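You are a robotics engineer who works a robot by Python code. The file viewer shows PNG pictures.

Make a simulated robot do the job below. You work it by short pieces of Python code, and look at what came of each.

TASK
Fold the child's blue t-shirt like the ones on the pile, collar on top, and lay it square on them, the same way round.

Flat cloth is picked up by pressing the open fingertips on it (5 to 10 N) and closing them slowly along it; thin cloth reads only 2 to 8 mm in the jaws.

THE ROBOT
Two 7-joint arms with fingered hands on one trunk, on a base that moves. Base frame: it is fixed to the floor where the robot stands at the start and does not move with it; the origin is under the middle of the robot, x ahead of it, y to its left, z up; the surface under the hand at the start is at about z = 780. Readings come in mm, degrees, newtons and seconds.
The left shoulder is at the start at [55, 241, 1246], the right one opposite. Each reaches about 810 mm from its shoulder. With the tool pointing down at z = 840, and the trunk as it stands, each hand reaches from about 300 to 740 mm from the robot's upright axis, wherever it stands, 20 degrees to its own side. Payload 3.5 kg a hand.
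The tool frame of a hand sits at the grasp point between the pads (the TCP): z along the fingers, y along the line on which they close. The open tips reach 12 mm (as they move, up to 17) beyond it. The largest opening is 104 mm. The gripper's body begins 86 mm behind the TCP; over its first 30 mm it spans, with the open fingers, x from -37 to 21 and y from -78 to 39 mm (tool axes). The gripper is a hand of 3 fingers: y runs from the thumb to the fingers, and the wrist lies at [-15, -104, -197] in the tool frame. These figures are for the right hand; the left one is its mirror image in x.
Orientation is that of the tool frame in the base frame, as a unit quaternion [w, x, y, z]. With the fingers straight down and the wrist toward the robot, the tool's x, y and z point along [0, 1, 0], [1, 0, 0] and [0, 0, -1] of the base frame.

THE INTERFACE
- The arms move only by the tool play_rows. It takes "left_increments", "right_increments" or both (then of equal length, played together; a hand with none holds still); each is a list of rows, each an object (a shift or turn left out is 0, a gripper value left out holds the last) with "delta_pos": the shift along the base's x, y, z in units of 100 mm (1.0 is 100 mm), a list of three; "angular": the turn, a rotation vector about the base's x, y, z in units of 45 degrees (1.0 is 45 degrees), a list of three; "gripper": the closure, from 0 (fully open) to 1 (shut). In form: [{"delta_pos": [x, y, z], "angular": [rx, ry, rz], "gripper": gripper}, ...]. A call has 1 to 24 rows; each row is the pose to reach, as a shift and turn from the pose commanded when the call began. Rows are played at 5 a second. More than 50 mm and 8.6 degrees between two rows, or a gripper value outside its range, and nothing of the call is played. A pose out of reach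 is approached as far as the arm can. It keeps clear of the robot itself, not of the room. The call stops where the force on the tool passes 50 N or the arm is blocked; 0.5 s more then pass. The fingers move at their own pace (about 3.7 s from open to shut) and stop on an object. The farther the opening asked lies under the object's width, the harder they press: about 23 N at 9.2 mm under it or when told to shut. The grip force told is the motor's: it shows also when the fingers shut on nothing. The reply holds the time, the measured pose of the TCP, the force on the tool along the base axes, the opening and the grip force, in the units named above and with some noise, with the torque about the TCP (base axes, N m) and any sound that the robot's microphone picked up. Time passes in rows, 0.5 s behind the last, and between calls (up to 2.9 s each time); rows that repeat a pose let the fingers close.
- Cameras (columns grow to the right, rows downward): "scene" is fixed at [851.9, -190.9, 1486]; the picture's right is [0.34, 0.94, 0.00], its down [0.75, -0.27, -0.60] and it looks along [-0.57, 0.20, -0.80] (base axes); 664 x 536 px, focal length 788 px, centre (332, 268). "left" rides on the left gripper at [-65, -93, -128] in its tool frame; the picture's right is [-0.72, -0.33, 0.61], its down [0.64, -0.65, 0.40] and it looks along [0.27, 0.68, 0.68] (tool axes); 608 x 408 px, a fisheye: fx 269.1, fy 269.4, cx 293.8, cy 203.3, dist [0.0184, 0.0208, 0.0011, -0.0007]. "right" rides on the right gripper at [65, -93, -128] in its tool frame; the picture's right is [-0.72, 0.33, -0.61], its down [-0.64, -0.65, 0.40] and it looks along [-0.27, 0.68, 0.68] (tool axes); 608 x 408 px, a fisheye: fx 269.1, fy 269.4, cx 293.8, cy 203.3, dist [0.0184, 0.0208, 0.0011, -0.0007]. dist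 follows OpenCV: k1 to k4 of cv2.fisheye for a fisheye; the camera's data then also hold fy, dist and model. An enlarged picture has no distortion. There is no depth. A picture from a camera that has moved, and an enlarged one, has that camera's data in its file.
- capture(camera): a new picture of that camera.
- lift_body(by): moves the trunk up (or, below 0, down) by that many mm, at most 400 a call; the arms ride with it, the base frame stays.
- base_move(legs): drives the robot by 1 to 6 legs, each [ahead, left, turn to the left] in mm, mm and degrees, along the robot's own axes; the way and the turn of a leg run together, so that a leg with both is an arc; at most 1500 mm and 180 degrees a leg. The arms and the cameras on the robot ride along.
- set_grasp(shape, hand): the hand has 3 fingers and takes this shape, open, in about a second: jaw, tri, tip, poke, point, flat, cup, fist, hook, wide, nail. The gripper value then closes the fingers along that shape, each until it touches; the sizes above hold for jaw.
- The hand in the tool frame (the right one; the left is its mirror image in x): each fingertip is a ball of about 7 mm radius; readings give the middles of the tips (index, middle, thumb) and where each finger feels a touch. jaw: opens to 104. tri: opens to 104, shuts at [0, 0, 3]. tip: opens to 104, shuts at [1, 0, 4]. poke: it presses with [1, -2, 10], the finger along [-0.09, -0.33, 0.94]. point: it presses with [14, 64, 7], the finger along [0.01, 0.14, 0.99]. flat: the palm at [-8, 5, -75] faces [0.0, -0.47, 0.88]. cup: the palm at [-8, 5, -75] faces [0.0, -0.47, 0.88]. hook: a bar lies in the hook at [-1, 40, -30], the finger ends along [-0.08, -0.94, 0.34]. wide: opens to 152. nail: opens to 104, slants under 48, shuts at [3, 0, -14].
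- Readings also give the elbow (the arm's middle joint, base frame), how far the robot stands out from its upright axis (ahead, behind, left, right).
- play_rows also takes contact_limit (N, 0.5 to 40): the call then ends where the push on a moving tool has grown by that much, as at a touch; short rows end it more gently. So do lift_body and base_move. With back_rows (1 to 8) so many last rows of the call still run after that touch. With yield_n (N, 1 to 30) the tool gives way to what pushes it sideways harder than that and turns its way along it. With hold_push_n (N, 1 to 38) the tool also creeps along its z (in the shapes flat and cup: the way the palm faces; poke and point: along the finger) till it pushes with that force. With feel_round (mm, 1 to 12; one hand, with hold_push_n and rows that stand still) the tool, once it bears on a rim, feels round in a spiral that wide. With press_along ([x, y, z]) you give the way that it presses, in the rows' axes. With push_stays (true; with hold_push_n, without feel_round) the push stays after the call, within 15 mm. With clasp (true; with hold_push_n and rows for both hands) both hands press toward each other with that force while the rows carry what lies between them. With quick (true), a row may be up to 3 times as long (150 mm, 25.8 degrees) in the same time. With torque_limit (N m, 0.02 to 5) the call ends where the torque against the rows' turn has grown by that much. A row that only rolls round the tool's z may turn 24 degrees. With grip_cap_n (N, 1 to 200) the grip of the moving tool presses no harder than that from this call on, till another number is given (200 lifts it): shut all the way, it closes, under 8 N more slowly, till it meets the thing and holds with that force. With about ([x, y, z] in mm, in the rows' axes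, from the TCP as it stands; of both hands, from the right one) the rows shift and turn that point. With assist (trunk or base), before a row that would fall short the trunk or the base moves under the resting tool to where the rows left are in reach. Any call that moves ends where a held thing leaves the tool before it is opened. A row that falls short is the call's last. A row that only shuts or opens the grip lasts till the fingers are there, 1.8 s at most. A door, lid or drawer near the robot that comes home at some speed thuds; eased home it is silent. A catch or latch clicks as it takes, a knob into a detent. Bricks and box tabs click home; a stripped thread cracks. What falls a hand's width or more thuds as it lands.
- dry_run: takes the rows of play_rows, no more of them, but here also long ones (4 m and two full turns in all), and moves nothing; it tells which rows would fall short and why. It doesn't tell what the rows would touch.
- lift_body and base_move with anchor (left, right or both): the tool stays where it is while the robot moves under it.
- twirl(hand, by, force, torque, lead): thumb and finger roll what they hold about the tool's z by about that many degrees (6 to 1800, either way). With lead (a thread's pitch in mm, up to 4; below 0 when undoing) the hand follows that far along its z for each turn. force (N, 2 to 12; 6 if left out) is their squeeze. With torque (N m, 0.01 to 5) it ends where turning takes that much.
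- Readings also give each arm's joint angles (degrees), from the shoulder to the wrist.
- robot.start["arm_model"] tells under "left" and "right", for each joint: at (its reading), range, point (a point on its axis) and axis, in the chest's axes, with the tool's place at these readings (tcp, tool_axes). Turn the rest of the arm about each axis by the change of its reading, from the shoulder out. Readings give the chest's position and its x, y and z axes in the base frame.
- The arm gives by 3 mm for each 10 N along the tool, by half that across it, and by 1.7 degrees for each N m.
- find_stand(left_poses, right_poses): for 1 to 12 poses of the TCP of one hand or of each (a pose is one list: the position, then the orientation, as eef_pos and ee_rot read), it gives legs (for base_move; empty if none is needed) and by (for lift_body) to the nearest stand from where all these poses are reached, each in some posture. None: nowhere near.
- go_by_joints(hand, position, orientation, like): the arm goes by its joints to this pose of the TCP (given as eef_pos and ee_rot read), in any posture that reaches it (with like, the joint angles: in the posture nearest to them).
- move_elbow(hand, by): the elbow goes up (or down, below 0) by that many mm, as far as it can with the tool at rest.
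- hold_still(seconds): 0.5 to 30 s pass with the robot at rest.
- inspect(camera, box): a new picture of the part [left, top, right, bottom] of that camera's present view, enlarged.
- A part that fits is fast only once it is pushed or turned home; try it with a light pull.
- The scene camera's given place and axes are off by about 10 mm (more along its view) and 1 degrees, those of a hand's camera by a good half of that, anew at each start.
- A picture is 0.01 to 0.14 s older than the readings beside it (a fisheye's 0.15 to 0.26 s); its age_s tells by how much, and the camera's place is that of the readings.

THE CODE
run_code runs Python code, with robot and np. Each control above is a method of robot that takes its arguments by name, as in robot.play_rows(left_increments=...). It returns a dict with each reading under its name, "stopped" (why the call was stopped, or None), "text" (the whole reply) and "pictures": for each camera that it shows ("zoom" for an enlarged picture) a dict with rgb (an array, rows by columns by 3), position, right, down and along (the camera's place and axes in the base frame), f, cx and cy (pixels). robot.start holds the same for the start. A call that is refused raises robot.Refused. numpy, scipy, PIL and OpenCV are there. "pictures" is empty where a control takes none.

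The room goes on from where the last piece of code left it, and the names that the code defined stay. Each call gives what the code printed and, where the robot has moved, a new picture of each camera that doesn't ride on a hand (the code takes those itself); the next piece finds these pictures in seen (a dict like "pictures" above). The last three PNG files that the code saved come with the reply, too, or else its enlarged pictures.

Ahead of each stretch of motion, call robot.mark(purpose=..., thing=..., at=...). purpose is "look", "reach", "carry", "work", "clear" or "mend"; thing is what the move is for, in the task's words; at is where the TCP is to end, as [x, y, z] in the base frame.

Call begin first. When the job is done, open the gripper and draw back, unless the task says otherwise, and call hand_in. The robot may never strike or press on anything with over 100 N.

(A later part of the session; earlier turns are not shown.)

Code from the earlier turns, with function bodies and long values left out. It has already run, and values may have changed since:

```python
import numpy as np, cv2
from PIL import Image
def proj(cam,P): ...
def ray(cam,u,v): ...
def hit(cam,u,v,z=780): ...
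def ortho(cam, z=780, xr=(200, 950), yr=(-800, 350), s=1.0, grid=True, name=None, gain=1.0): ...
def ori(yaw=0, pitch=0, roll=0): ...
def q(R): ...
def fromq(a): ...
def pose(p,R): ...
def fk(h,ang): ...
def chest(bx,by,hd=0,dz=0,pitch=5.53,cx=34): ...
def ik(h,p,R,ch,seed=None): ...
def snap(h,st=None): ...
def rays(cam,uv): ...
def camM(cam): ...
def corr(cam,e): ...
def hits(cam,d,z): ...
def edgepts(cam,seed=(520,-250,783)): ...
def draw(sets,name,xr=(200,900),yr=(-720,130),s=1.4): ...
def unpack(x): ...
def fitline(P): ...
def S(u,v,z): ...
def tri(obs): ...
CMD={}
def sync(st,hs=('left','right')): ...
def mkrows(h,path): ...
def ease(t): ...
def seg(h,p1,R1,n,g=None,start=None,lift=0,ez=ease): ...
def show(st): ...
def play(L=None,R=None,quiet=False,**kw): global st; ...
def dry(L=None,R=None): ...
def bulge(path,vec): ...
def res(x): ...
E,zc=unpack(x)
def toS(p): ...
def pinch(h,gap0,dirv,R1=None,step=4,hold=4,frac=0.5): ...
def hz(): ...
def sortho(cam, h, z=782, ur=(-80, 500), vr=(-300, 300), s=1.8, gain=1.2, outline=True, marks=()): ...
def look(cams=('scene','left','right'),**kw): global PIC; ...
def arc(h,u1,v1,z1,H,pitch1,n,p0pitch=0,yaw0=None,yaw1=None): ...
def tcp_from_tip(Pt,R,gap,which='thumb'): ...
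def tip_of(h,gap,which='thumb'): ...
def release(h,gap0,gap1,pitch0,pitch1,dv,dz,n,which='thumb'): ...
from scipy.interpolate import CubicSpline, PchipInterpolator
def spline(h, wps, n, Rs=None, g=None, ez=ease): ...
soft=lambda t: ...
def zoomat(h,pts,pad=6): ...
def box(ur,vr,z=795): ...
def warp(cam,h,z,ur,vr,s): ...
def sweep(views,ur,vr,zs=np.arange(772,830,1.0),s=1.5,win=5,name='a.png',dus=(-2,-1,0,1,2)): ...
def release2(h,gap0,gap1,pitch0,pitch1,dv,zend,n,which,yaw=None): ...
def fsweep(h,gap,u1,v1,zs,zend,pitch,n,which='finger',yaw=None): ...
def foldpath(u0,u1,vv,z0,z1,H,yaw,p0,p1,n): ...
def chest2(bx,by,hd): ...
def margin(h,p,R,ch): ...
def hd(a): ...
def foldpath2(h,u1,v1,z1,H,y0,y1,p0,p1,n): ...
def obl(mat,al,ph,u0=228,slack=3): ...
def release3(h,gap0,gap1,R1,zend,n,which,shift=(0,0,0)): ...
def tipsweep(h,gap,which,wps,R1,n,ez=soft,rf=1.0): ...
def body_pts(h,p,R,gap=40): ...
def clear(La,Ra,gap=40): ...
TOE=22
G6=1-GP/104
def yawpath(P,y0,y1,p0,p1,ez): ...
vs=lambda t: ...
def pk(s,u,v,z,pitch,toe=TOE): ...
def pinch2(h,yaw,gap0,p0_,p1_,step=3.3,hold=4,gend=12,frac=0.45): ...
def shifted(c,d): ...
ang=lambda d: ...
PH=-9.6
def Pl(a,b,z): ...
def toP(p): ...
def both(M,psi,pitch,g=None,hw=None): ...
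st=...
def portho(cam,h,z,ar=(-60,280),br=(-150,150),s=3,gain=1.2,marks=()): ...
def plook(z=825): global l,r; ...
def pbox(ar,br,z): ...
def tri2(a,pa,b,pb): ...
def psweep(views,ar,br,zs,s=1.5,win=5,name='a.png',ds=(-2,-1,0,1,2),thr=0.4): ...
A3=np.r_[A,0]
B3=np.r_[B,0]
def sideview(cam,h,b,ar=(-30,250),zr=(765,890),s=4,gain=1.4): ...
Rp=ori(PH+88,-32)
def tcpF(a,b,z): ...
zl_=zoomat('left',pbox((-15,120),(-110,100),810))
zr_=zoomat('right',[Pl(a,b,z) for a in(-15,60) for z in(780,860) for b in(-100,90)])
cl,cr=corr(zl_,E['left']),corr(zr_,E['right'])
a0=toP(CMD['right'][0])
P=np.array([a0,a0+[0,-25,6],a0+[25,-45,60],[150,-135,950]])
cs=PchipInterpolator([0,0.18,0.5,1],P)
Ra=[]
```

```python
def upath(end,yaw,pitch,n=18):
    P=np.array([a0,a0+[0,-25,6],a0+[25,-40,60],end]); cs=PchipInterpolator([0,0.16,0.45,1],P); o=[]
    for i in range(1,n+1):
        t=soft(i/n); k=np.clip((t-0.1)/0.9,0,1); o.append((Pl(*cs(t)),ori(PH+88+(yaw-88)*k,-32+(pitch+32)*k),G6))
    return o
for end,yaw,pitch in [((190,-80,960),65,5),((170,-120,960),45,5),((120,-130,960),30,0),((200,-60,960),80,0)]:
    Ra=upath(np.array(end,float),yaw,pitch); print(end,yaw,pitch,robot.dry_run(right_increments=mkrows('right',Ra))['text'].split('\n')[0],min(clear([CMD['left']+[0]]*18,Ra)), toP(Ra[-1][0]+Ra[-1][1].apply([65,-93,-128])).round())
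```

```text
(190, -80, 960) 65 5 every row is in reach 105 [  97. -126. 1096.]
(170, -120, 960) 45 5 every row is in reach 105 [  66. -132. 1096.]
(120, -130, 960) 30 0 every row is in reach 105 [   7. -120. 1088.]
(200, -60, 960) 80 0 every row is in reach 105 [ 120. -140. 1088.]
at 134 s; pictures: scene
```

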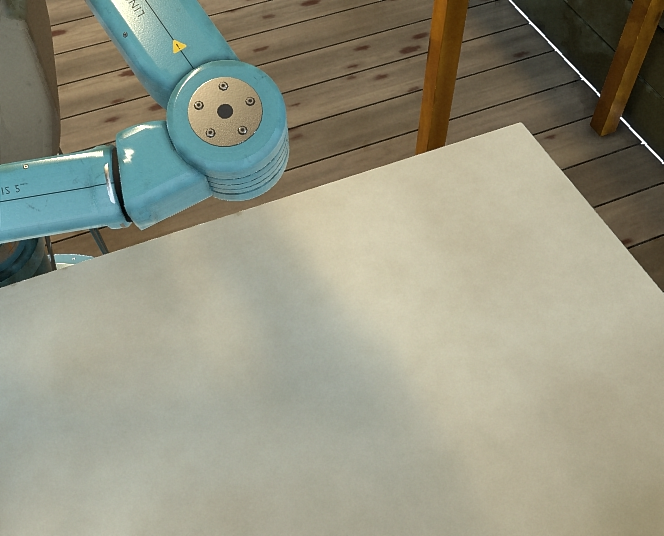

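```python
Ra=upath(np.array([205,-65,965.]),72,5)
print(robot.dry_run(right_increments=mkrows('right',Ra))['text'].split('\n')[0])
robot.mark(purpose='clear',thing="pile",at=[float(a) for a in Ra[-1][0]])
play(None,Ra)
zr_=zoomat('right',pbox((-15,240),(-105,105),830)); print(toP(corr(zr_,E['right'])['position']))
Image.fromarray(portho(zr_,'right',835,gain=1.3)).save('a.png'); Image.fromarray(zr_['rgb']).save('b.png')
```

```text
every row is in reach
t 137.5 stopped None
left [491.5, -493.4, 843.1] F [0.5, 0.8, 1.0] T [-0.04, 0.05, -0.02] gap 1.4 gf 22.9 tips [[-2.8, 6.0, 2.9], [10.4, 9.4, 3.9], [3.2, -9.0, 3.1]] 
    J [79.8, 29.7, -95.2, 122.0, 15.3, -70.6, 79.0] elb [392.0, -122.0, 1033.0] err [-0.4  0.8 -1.4] [-0.2 -0.1 -0.1]
right [641.5, -639.0, 964.4] F [0.1, -0.4, -0.7] T [0.08, -0.01, -0.01] gap 44.6 gf 0.0 tips [[6.2, 28.5, 3.8], [-11.2, 28.8, 3.6], [-0.4, -30.2, 2.3]] 
    J [119.5, 17.9, -126.4, 54.0, -31.8, 55.3, 128.1] elb [347.0, -798.0, 1213.0] err [ 0.2 -0.2 -0.6] [-0.  -0.2 -0.3]
  | right joints allow a turn about the tool's z of: [30.0, -20.0]
  | trunk travel left (down, up): [-232.0, 522.0]
  | robot x, y, heading: [10.8, -448.3, -6.4]
  | chest position: [78.3, -456.0, 1138.7]
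  | chest axes: [[0.9767, -0.1039, -0.1876], [0.1057, 0.9944, -0.0001], [0.1866, -0.0197, 0.9822]]
[ 115.17953072 -124.36503282 1105.4628899 ]
at 138 s; pictures: scene, a.png, b.png
```

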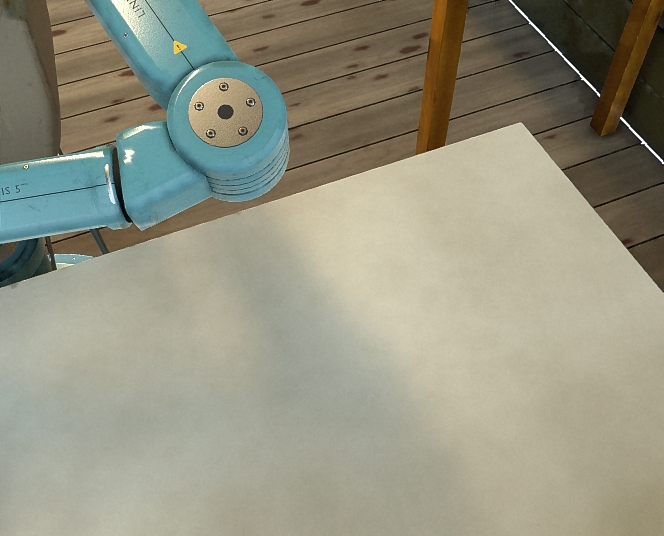

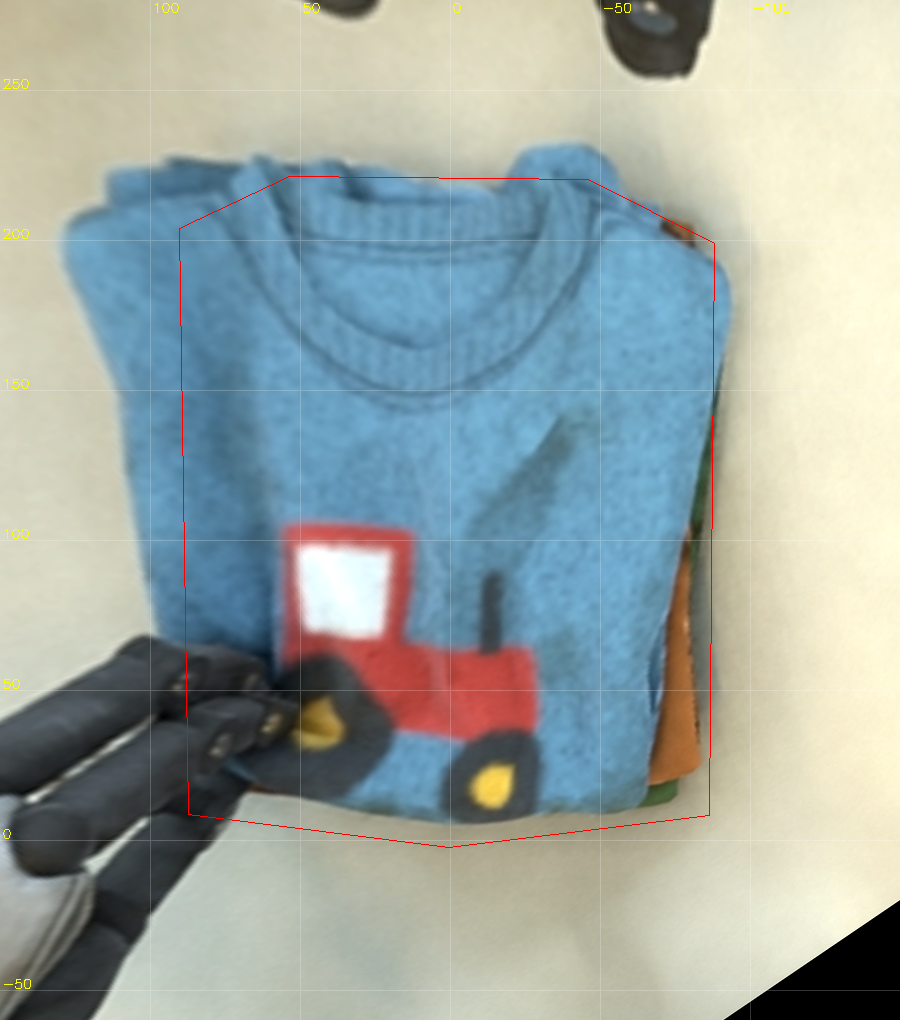

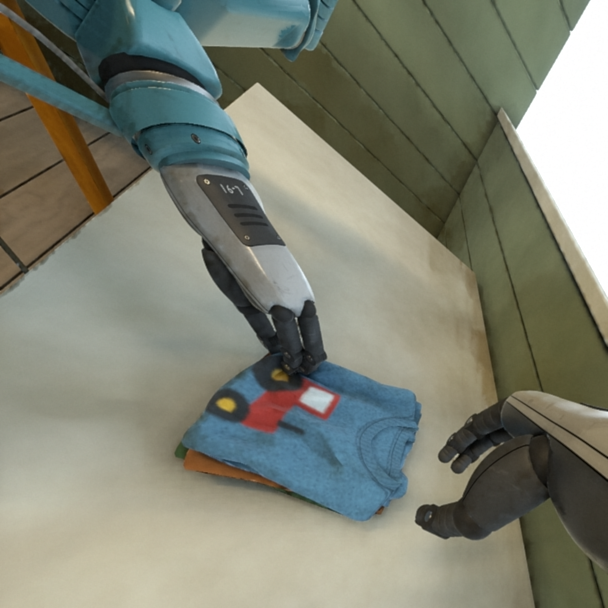

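```python
p0,Rl0=CMD['left']; La=[]
for i in range(1,9):
    t=ease(i/8); La.append((p0-B3*15*t-A3*2*t+np.array([0,0,9*np.sin(np.pi*t)+1*t]),Rl0,None))
robot.mark(purpose='carry',thing="folded blue t-shirt, square on the pile",at=[float(a) for a in La[-1][0]])
play(La)
zr_=zoomat('right',pbox((-15,240),(-105,105),830)); zl_=zoomat('left',pbox((-15,120),(-110,100),810))
Image.fromarray(portho(zr_,'right',835,gain=1.3)).save('a.png'); Image.fromarray(np.hstack([zl_['rgb'],zr_['rgb']])).save('b.png')
```

```text
t 139.4 stopped None
left [487.4, -507.4, 844.0] F [0.8, 0.8, 1.2] T [0.02, 0.1, 0.0] gap 1.4 gf 23.1 tips [[-2.8, 6.0, 2.9], [10.4, 9.4, 3.9], [3.2, -9.0, 3.1]] 
    J [79.3, 26.9, -94.7, 120.9, 15.2, -72.5, 79.2] elb [395.0, -135.9, 1029.0] err [-0.   1.3 -1.5] [-0.2 -0.1 -0.1]
right [641.2, -639.3, 964.1] F [-0.2, -0.5, -0.6] T [0.08, -0.05, 0.01] gap 44.6 gf 0.1 tips [[6.2, 28.5, 3.8], [-11.2, 28.8, 3.6], [-0.4, -30.2, 2.3]] 
    J [119.6, 18.0, -126.5, 54.3, -31.9, 55.1, 128.0] elb [347.0, -798.0, 1214.0] err [-0.1 -0.5 -0.9] [ 0.1 -0.3 -0.2]
  | left joints allow a turn about the tool's z of: [70.0, -100.0]
  | trunk travel left (down, up): [-232.0, 522.0]
  | robot x, y, heading: [10.8, -448.3, -6.4]
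  | chest position: [78.3, -456.0, 1138.7]
  | chest axes: [[0.9767, -0.1038, -0.1876], [0.1057, 0.9944, -0.0001], [0.1865, -0.0197, 0.9822]]
at 139 s; pictures: scene, a.png, b.png
```

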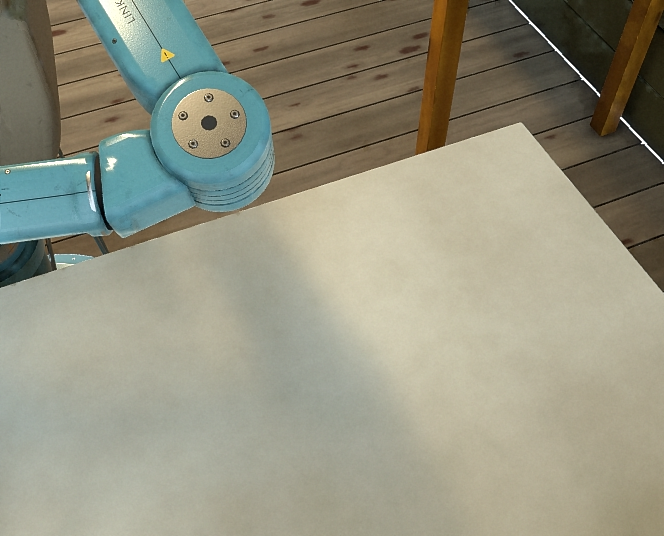

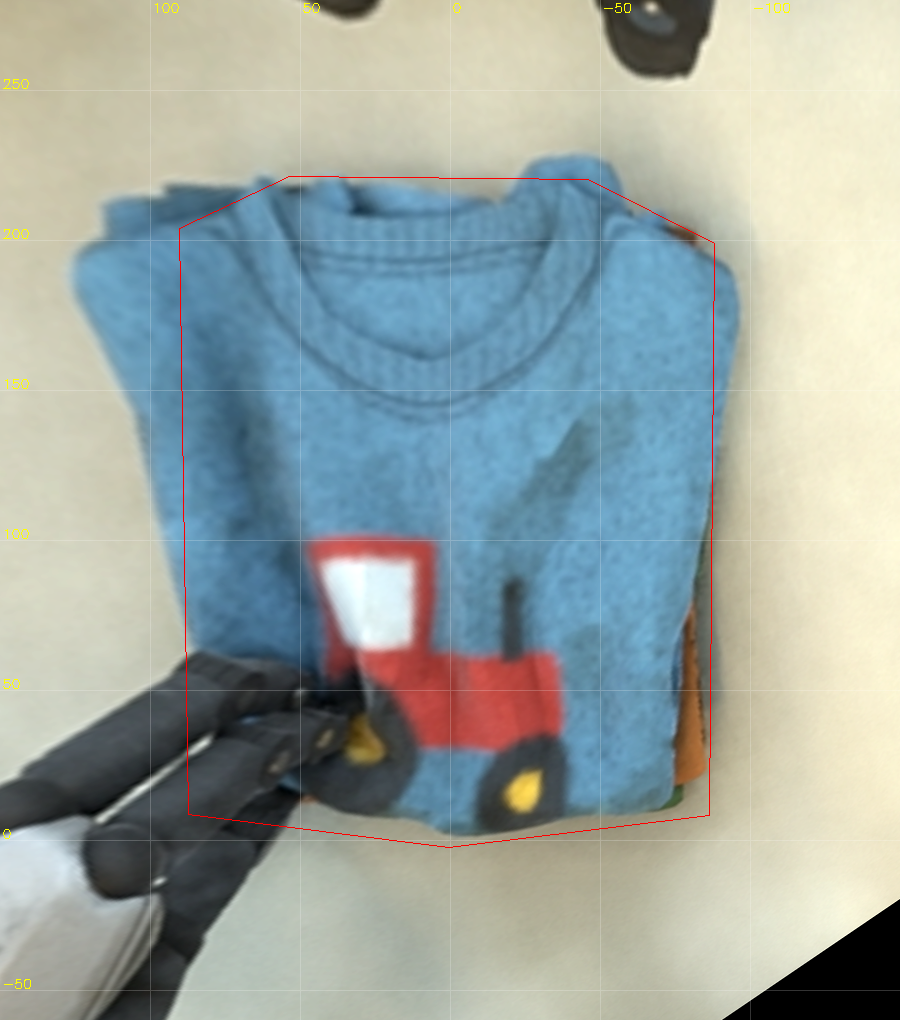

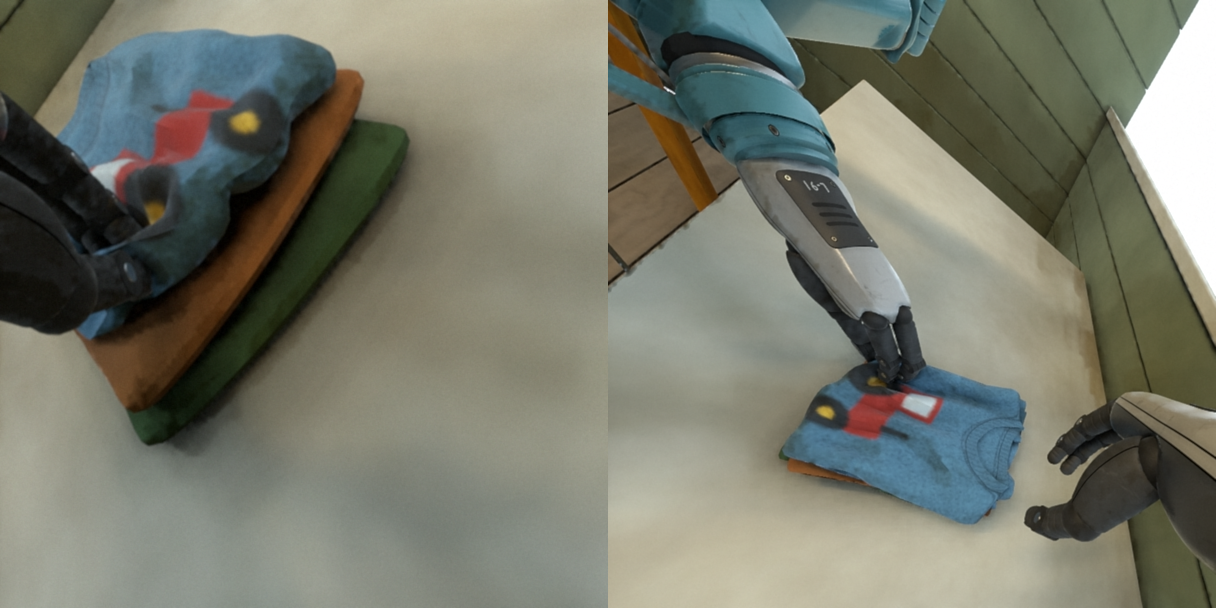

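```python
CMD['left'][0]=CMD['left'][0]+np.array([0,1,-1.0])
La=release3('left',2,40,ori(PH-TOE,-5),848,8,'finger',shift=B3*3)
p=La[-1]; a0=toP(p[0]); P=np.array([a0,a0+[-5,3,28],[70,100,915],[175,135,930]]); cs=PchipInterpolator([0,0.2,0.55,1],P)
for i in range(1,16):
    t=soft(i/15); k=ease(np.clip((t-0.1)/0.9,0,1)); La.append((Pl(*cs(t)),ori(PH-TOE-28*k,-5-5*k),p[2]))
txt=robot.dry_run(left_increments=mkrows('left',La))['text']; print(txt.split('\n')[0],clear(La,[CMD['right']+[0]]*23))
robot.mark(purpose='clear',thing="folded blue t-shirt",at=[float(a) for a in La[-1][0]])
if 'every row is in reach' in txt:
    play(La)
    zr_=zoomat('right',pbox((-15,240),(-105,105),830)); zl_=zoomat('left',pbox((-15,240),(-100,105),815)); print(toP(corr(zl_,E['left'])['position']))
    Image.fromarray(np.hstack([portho(zl_,'left',840,gain=1.3,s=2),portho(zr_,'right',840,gain=1.3,s=2)])).save('a.png'); Image.fromarray(np.hstack([zl_['rgb'],zr_['rgb']])).save('b.png')
    Image.fromarray(sideview(zl_,'left',92,zr=(765,900))).save('c.png')
```

```text
every row is in reach [156, 157, 158, 159, 160, 160, 162, 164, 165, 165, 164, 162, 157, 148, 137, 128, 120, 113, 108, 104, 101, 100, 100]
t 145.2 stopped None
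left [644.5, -437.5, 929.1] F [0.2, -0.1, 0.2] T [0.03, 0.06, 0.01] gap 40.9 gf 0.1 tips [[-6.5, 26.4, 3.8], [11.1, 27.2, 2.3], [0.2, -27.2, 2.9]] 
    J [94.4, 34.1, -85.2, 82.4, 90.4, -43.8, -8.0] elb [402.0, -103.0, 1106.0] err [-0.6 -0.9 -0.9] [-0.   0.1 -0. ]
right [641.3, -639.3, 964.9] F [-0.1, 0.1, -0.6] T [0.0, -0.02, -0.01] gap 44.6 gf 0.1 tips [[6.2, 28.5, 3.8], [-11.2, 28.8, 3.6], [-0.4, -30.2, 2.3]] 
    J [120.0, 18.1, -126.5, 54.5, -31.9, 55.2, 128.2] elb [347.0, -799.0, 1214.0] err [ 0.  -0.5 -0.1] [ 0.1 -0.3 -0.2]
  | left joints allow a turn about the tool's z of: [60.0, -150.0]
  | trunk travel left (down, up): [-232.0, 522.0]
  | robot x, y, heading: [10.8, -448.3, -6.4]
  | chest position: [78.8, -456.3, 1137.3]
  | chest axes: [[0.9765, -0.1038, -0.189], [0.1057, 0.9944, 0.0], [0.1879, -0.02, 0.982]]
[  57.74317722  175.87225005 1037.13113705]
at 145 s; pictures: scene, a.png, b.png, c.png
```

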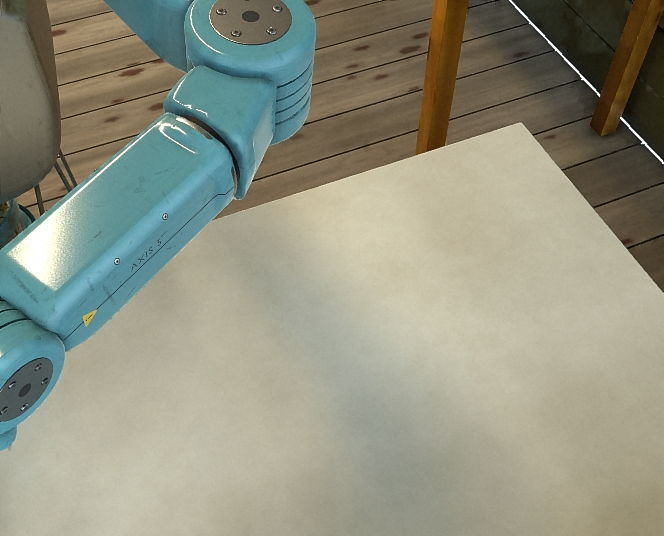

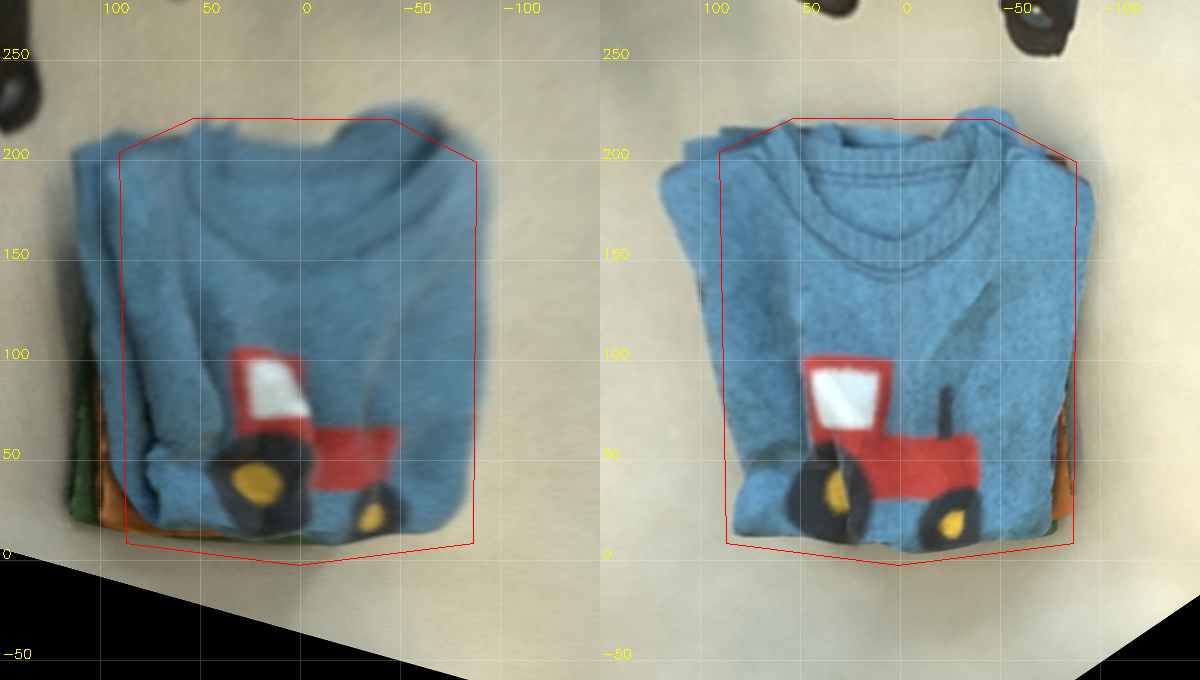

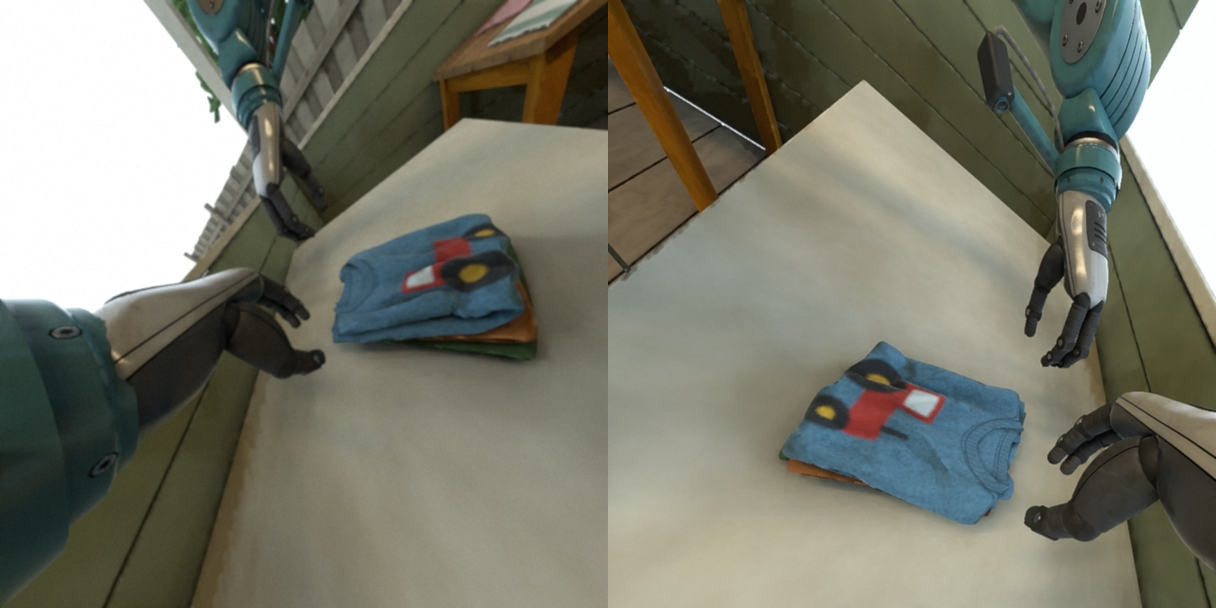

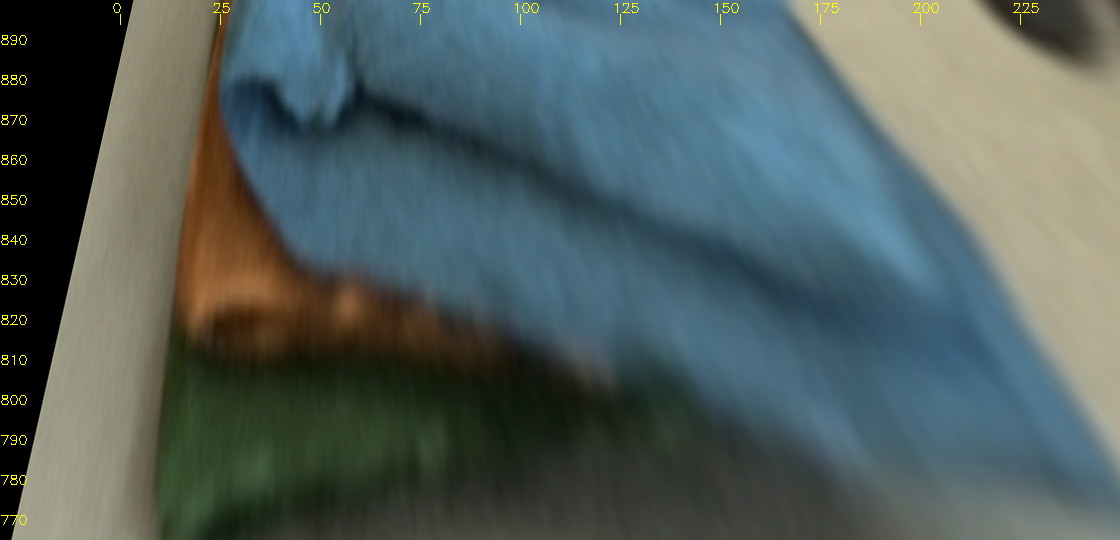

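```python
def tight(h,pts):
    c=corr(snap(h),E[h]); w=proj(c,np.array(pts)); m=(w.min(0)+w.max(0))/2; s=(w.max(0)-w.min(0)).max()/2*0.85
    return robot.inspect(camera=h,box=[int(max(0,m[0]-s)),int(max(0,m[1]-s)),int(min(608,m[0]+s)),int(min(408,m[1]+s))])['pictures']['zoom']
pts=pbox((5,220),(-90,105),825)
TL=tight('left',pts); TR=tight('right',pts)
Image.fromarray(np.clip(TL['rgb']*1.3,0,255).astype(np.uint8)).resize((1216,1216),Image.LANCZOS).save('a.png'); Image.fromarray(np.clip(TR['rgb']*1.2,0,255).astype(np.uint8)).resize((1216,1216),Image.LANCZOS).save('b.png')
psweep([('right',TR),('left',TL)],(-10,240),(-110,130),np.arange(815,880,1.0),name='c.png',win=6,ds=(-4,-3,-2,-1,0,1,2,3,4));
```

```text
at 145 s; pictures: a.png, b.png, c.png
```

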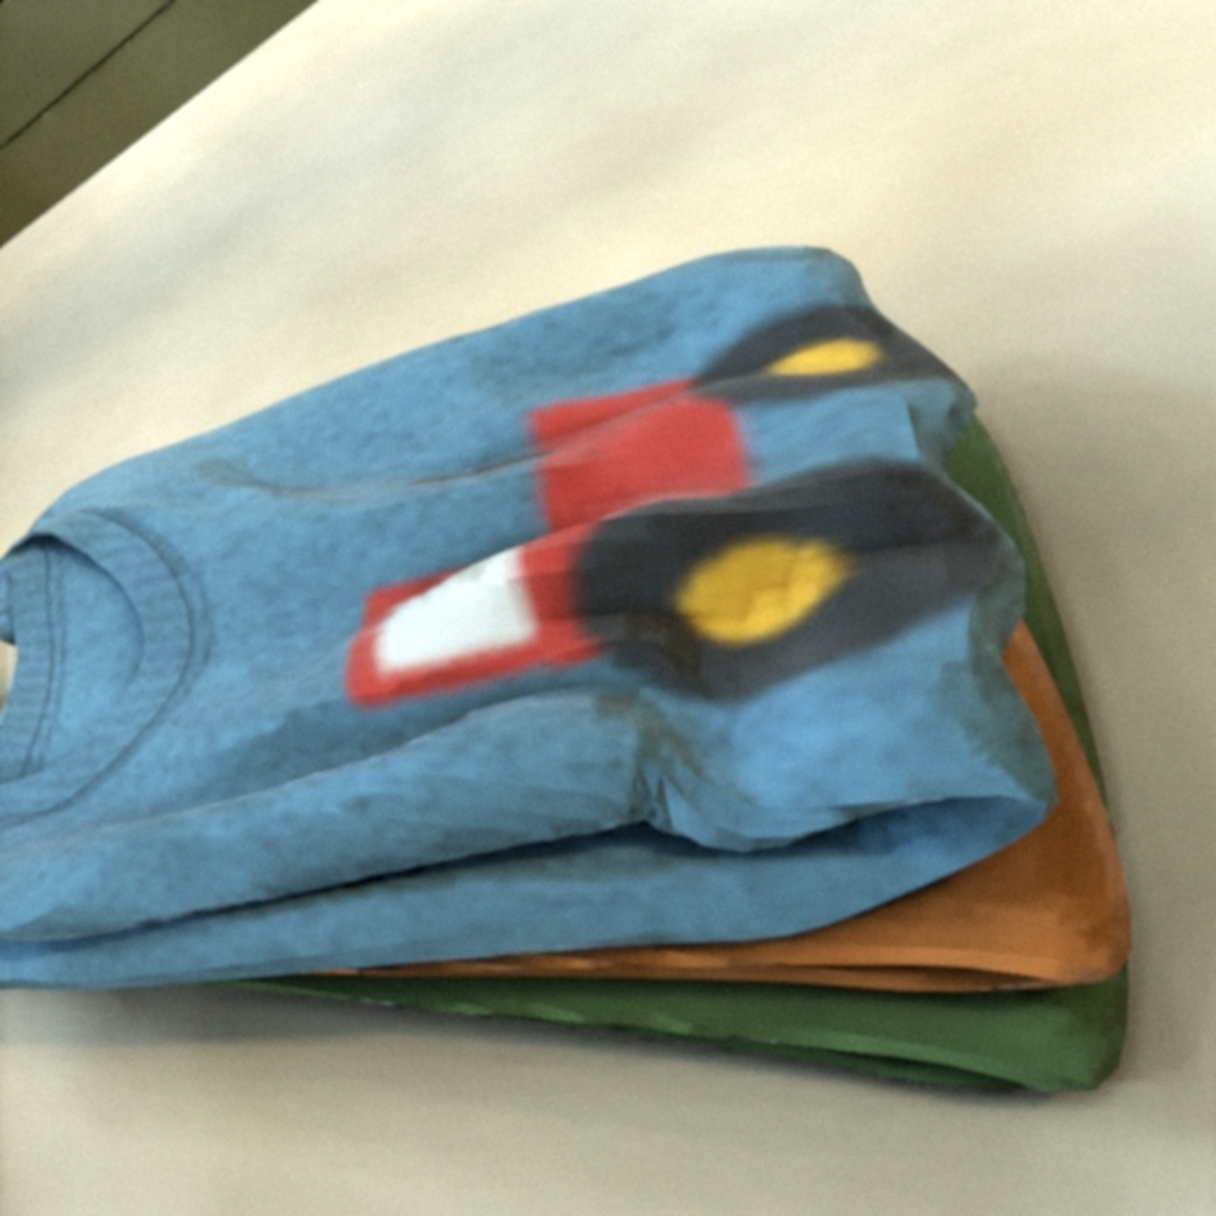

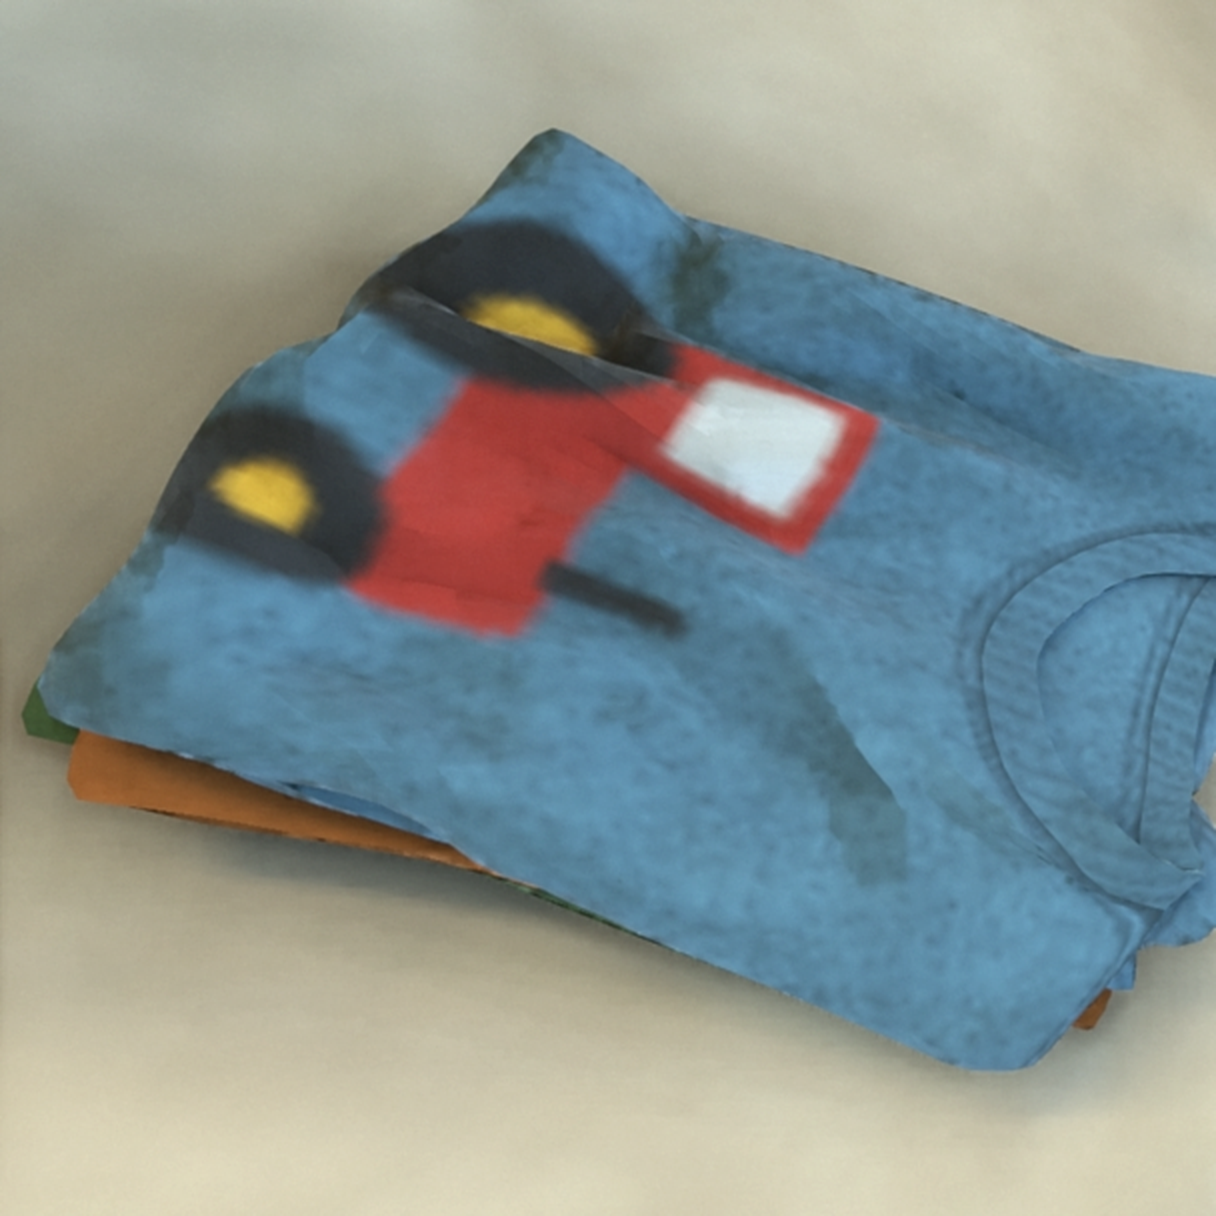

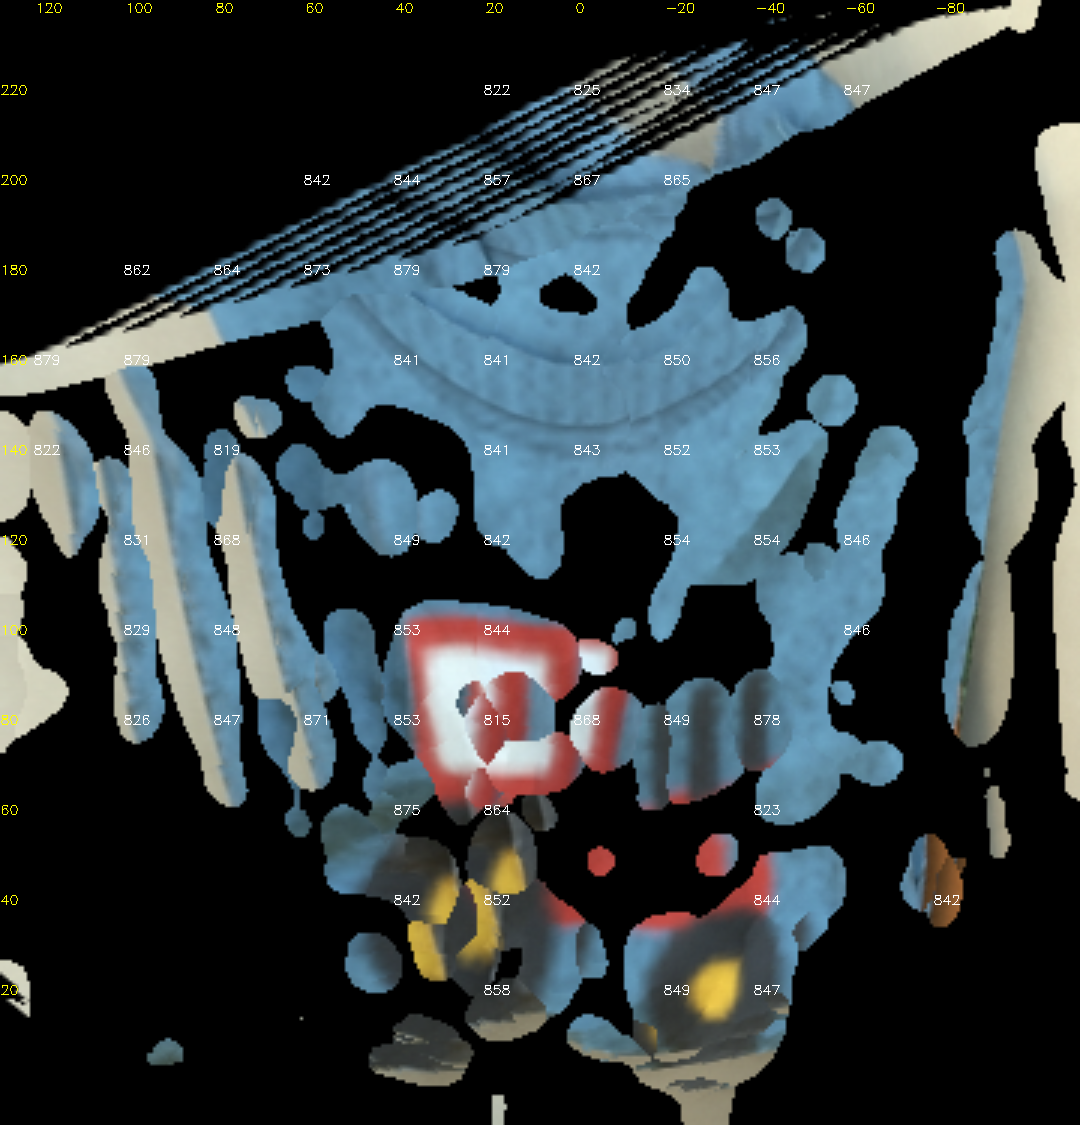

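```python
cl,cr=corr(TL,E['left']),corr(TR,E['right'])
print('blue NL',tri2(cl,(525,404),cr,(276,65)),'NR',tri2(cl,(415,126),cr,(21,345)))
print('orange NL',toP(hit(cl,560,484,810)).round(),'NR',toP(hit(cr,36,397,810)).round(),'FR',toP(hit(cr,545,514,803)).round(),'green NL',toP(hit(cl,552,541,791)).round(),'NR',toP(hit(cr,12,365,791)).round())
pts=pbox((150,235),(-100,120),840)
FL=tight('left',pts); FR=tight('right',pts)
Image.fromarray(np.clip(FL['rgb']*1.3,0,255).astype(np.uint8)).resize((1216,1216),Image.LANCZOS).save('a.png'); Image.fromarray(np.clip(FR['rgb']*1.2,0,255).astype(np.uint8)).resize((1216,1216),Image.LANCZOS).save('b.png')
```

```text
blue NL (array([ 17.5,  76.6, 847.1]), 8.2) NR (array([ 13.6, -71. , 837.8]), 9.2)
orange NL [ 11.  86. 810.] NR [ 15. -82. 810.] FR [213. -78. 803.] green NL [ 12.  99. 791.] NR [ -3. -70. 791.]
at 145 s; pictures: a.png, b.png
```

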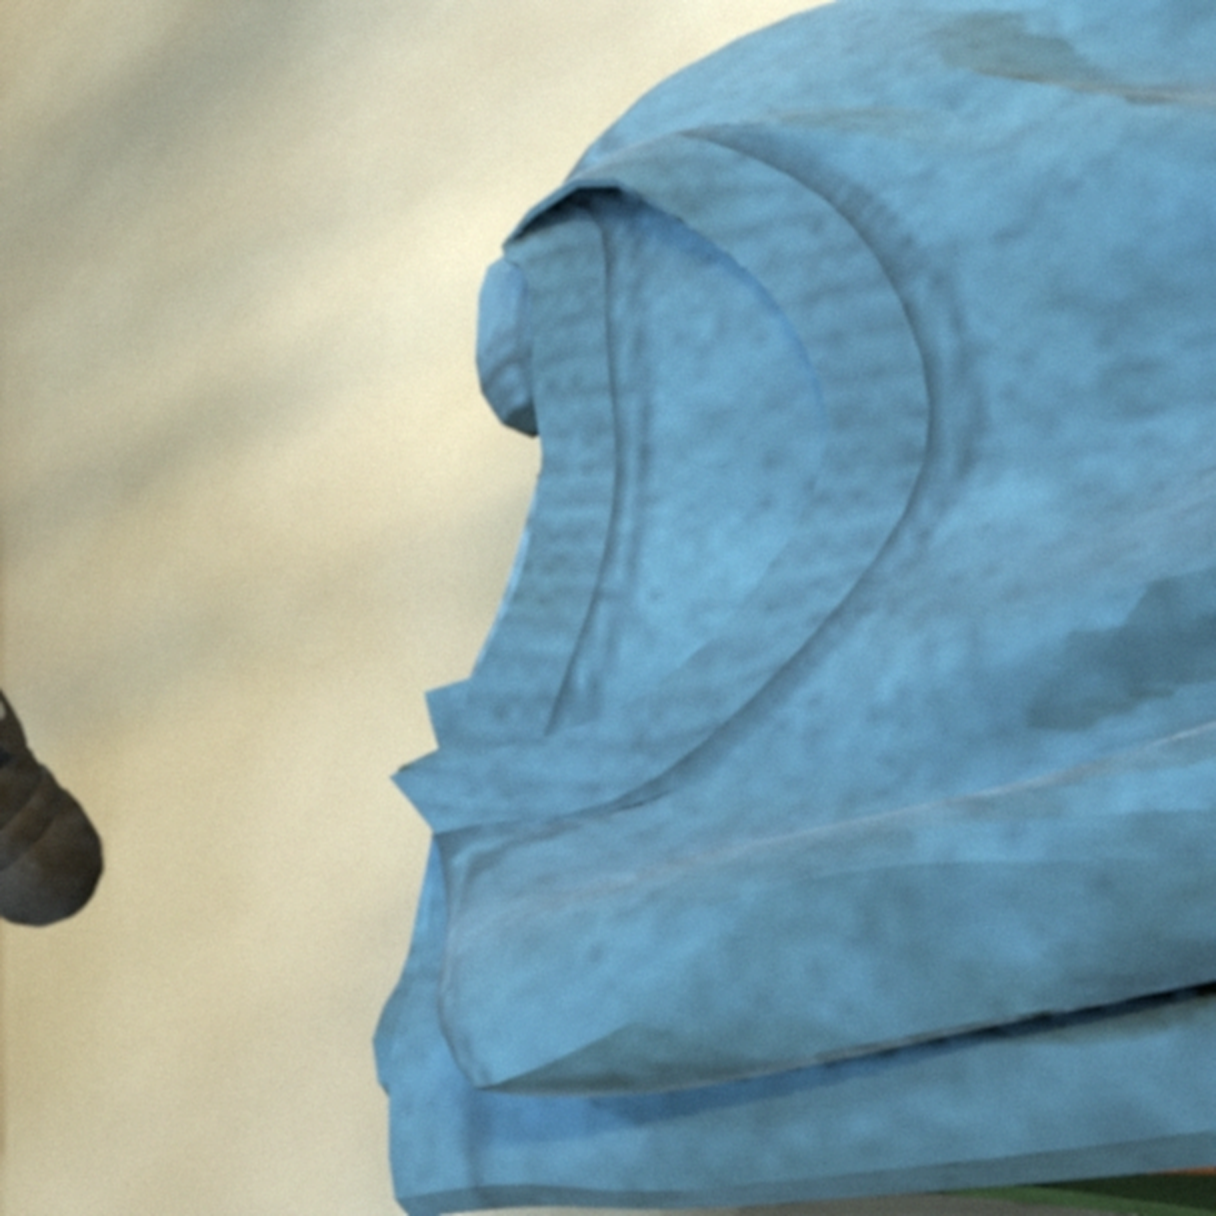

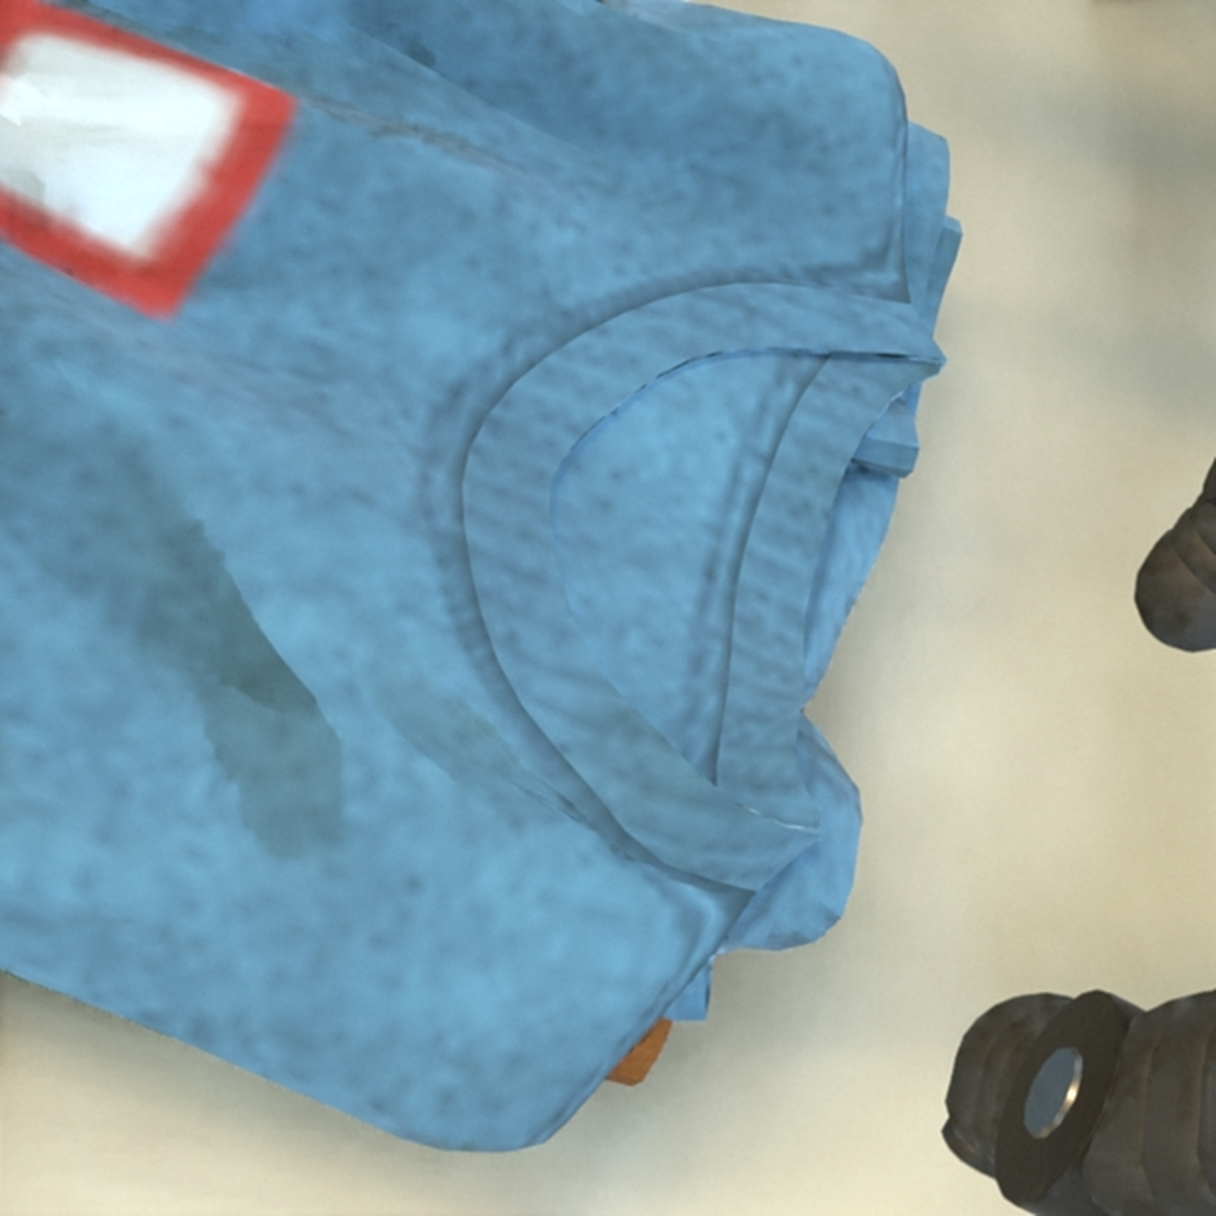

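```python
fl,fr=corr(FL,E['left']),corr(FR,E['right'])
H=lambda p:(p[0]/2,p[1]/2)
print('collar L tip',tri2(fl,H((391,777)),fr,H((945,359))),'collar R tip',tri2(fl,H((503,246)),fr,H((819,830))))
print('L shoulder top',tri2(fl,H((445,990)),fr,H((897,75))))
print('hem flap pt',tri2(fl,H((374,1045)),fr,H((947,140))))
for nm,c,p,zs in(('L shoulder edge',fl,(482,1087),(840,846,852)),('hem L corner',fl,(400,1208),(826,830,835)),('R shoulder',fr,(530,1146),(828,836)),('R edge mid',fr,(10,972),(828,836)),('hem R',fr,(705,1018),(826,832)),('bump',fr,(858,850),(835,845))):
    print(nm,[toP(hit(c,*H(p),z)).round().tolist() for z in zs])
```

```text
collar L tip (array([216.9,  52.9, 847.7]), 4.8) collar R tip (array([212.5, -43.5, 855.8]), 2.8)
L shoulder top (array([187.6,  94.9, 863.8]), 5.2)
hem flap pt (array([204.9,  97.2, 852.4]), 2.1)
L shoulder edge [[196.0, 98.0, 840.0], [191.0, 100.0, 846.0], [187.0, 102.0, 852.0]]
hem L corner [[215.0, 110.0, 826.0], [212.0, 112.0, 830.0], [208.0, 113.0, 835.0]]
R shoulder [[192.0, -94.0, 828.0], [190.0, -94.0, 836.0]]
R edge mid [[119.0, -87.0, 828.0], [119.0, -88.0, 836.0]]
hem R [[213.0, -69.0, 826.0], [211.0, -70.0, 832.0]]
bump [[229.0, -38.0, 835.0], [225.0, -41.0, 845.0]]
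at 145 s; pictures: none, as the robot has not moved
```

```python
sync(st); G7=1-60/104
def slpath(h,wps,R1,n,g):
    P=spline(h,wps,n,R1,g,ez=soft); return P
for yr in (-4,10,25):
    RL=ori(PH+4,-3,-10); RR=ori(PH+yr,-3,10)
    La=slpath('left',[Pl(168,150,885),Pl(165,138,841)],RL,15,G7); Ra=slpath('right',[Pl(175,-125,915),Pl(154,-124,841)],RR,15,G7)
    Lb=[(Pl(165,109,840),RL,None)]; Rb=[(Pl(154,-93,840),RR,None)]
    print(yr,robot.dry_run(left_increments=mkrows('left',La+Lb),right_increments=mkrows('right',Ra+Rb))['text'],min(clear(La+Lb,Ra+Rb,60)))
```

```text
-4 right hand would fall short: row 11, 12, 13, 14, 15, 16 (row 11: joint 5, 7 at its end (1 is at the shoulder); short by 13.0 mm and 7.0 degrees; another posture of the arm reaches the last pose; with assist the robot looks for a place from which the rows are in reach)
left fingertips at the last pose, as now bent (base frame): [[657.0, -469.0, 839.0], [659.0, -452.0, 837.0], [603.0, -458.0, 836.0]]
right fingertips at the last pose, as now bent (base frame): [[617.0, -659.0, 838.0], [613.0, -675.0, 835.0], [558.0, -651.0, 835.0]] 61
10 right hand would fall short: row 13, 14, 15, 16 (row 13: joint 5, 7 at its end (1 is at the shoulder); short by 5.0 mm and 2.0 degrees; another posture of the arm reaches the last pose; with assist the robot looks for a place from which the rows are in reach)
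left fingertips at the last pose, as now bent (base frame): [[657.0, -469.0, 839.0], [659.0, -452.0, 837.0], [603.0, -458.0, 836.0]]
right fingertips at the last pose, as now bent (base frame): [[616.0, -651.0, 838.0], [616.0, -668.0, 835.0], [557.0, -658.0, 835.0]] 87
25 every row is in reach
left fingertips at the last pose, as now bent (base frame): [[657.0, -469.0, 839.0], [659.0, -452.0, 837.0], [603.0, -458.0, 836.0]]
right fingertips at the last pose, as now bent (base frame): [[613.0, -644.0, 838.0], [618.0, -660.0, 835.0], [558.0, -666.0, 835.0]] 93
at 145 s; pictures: scene
```

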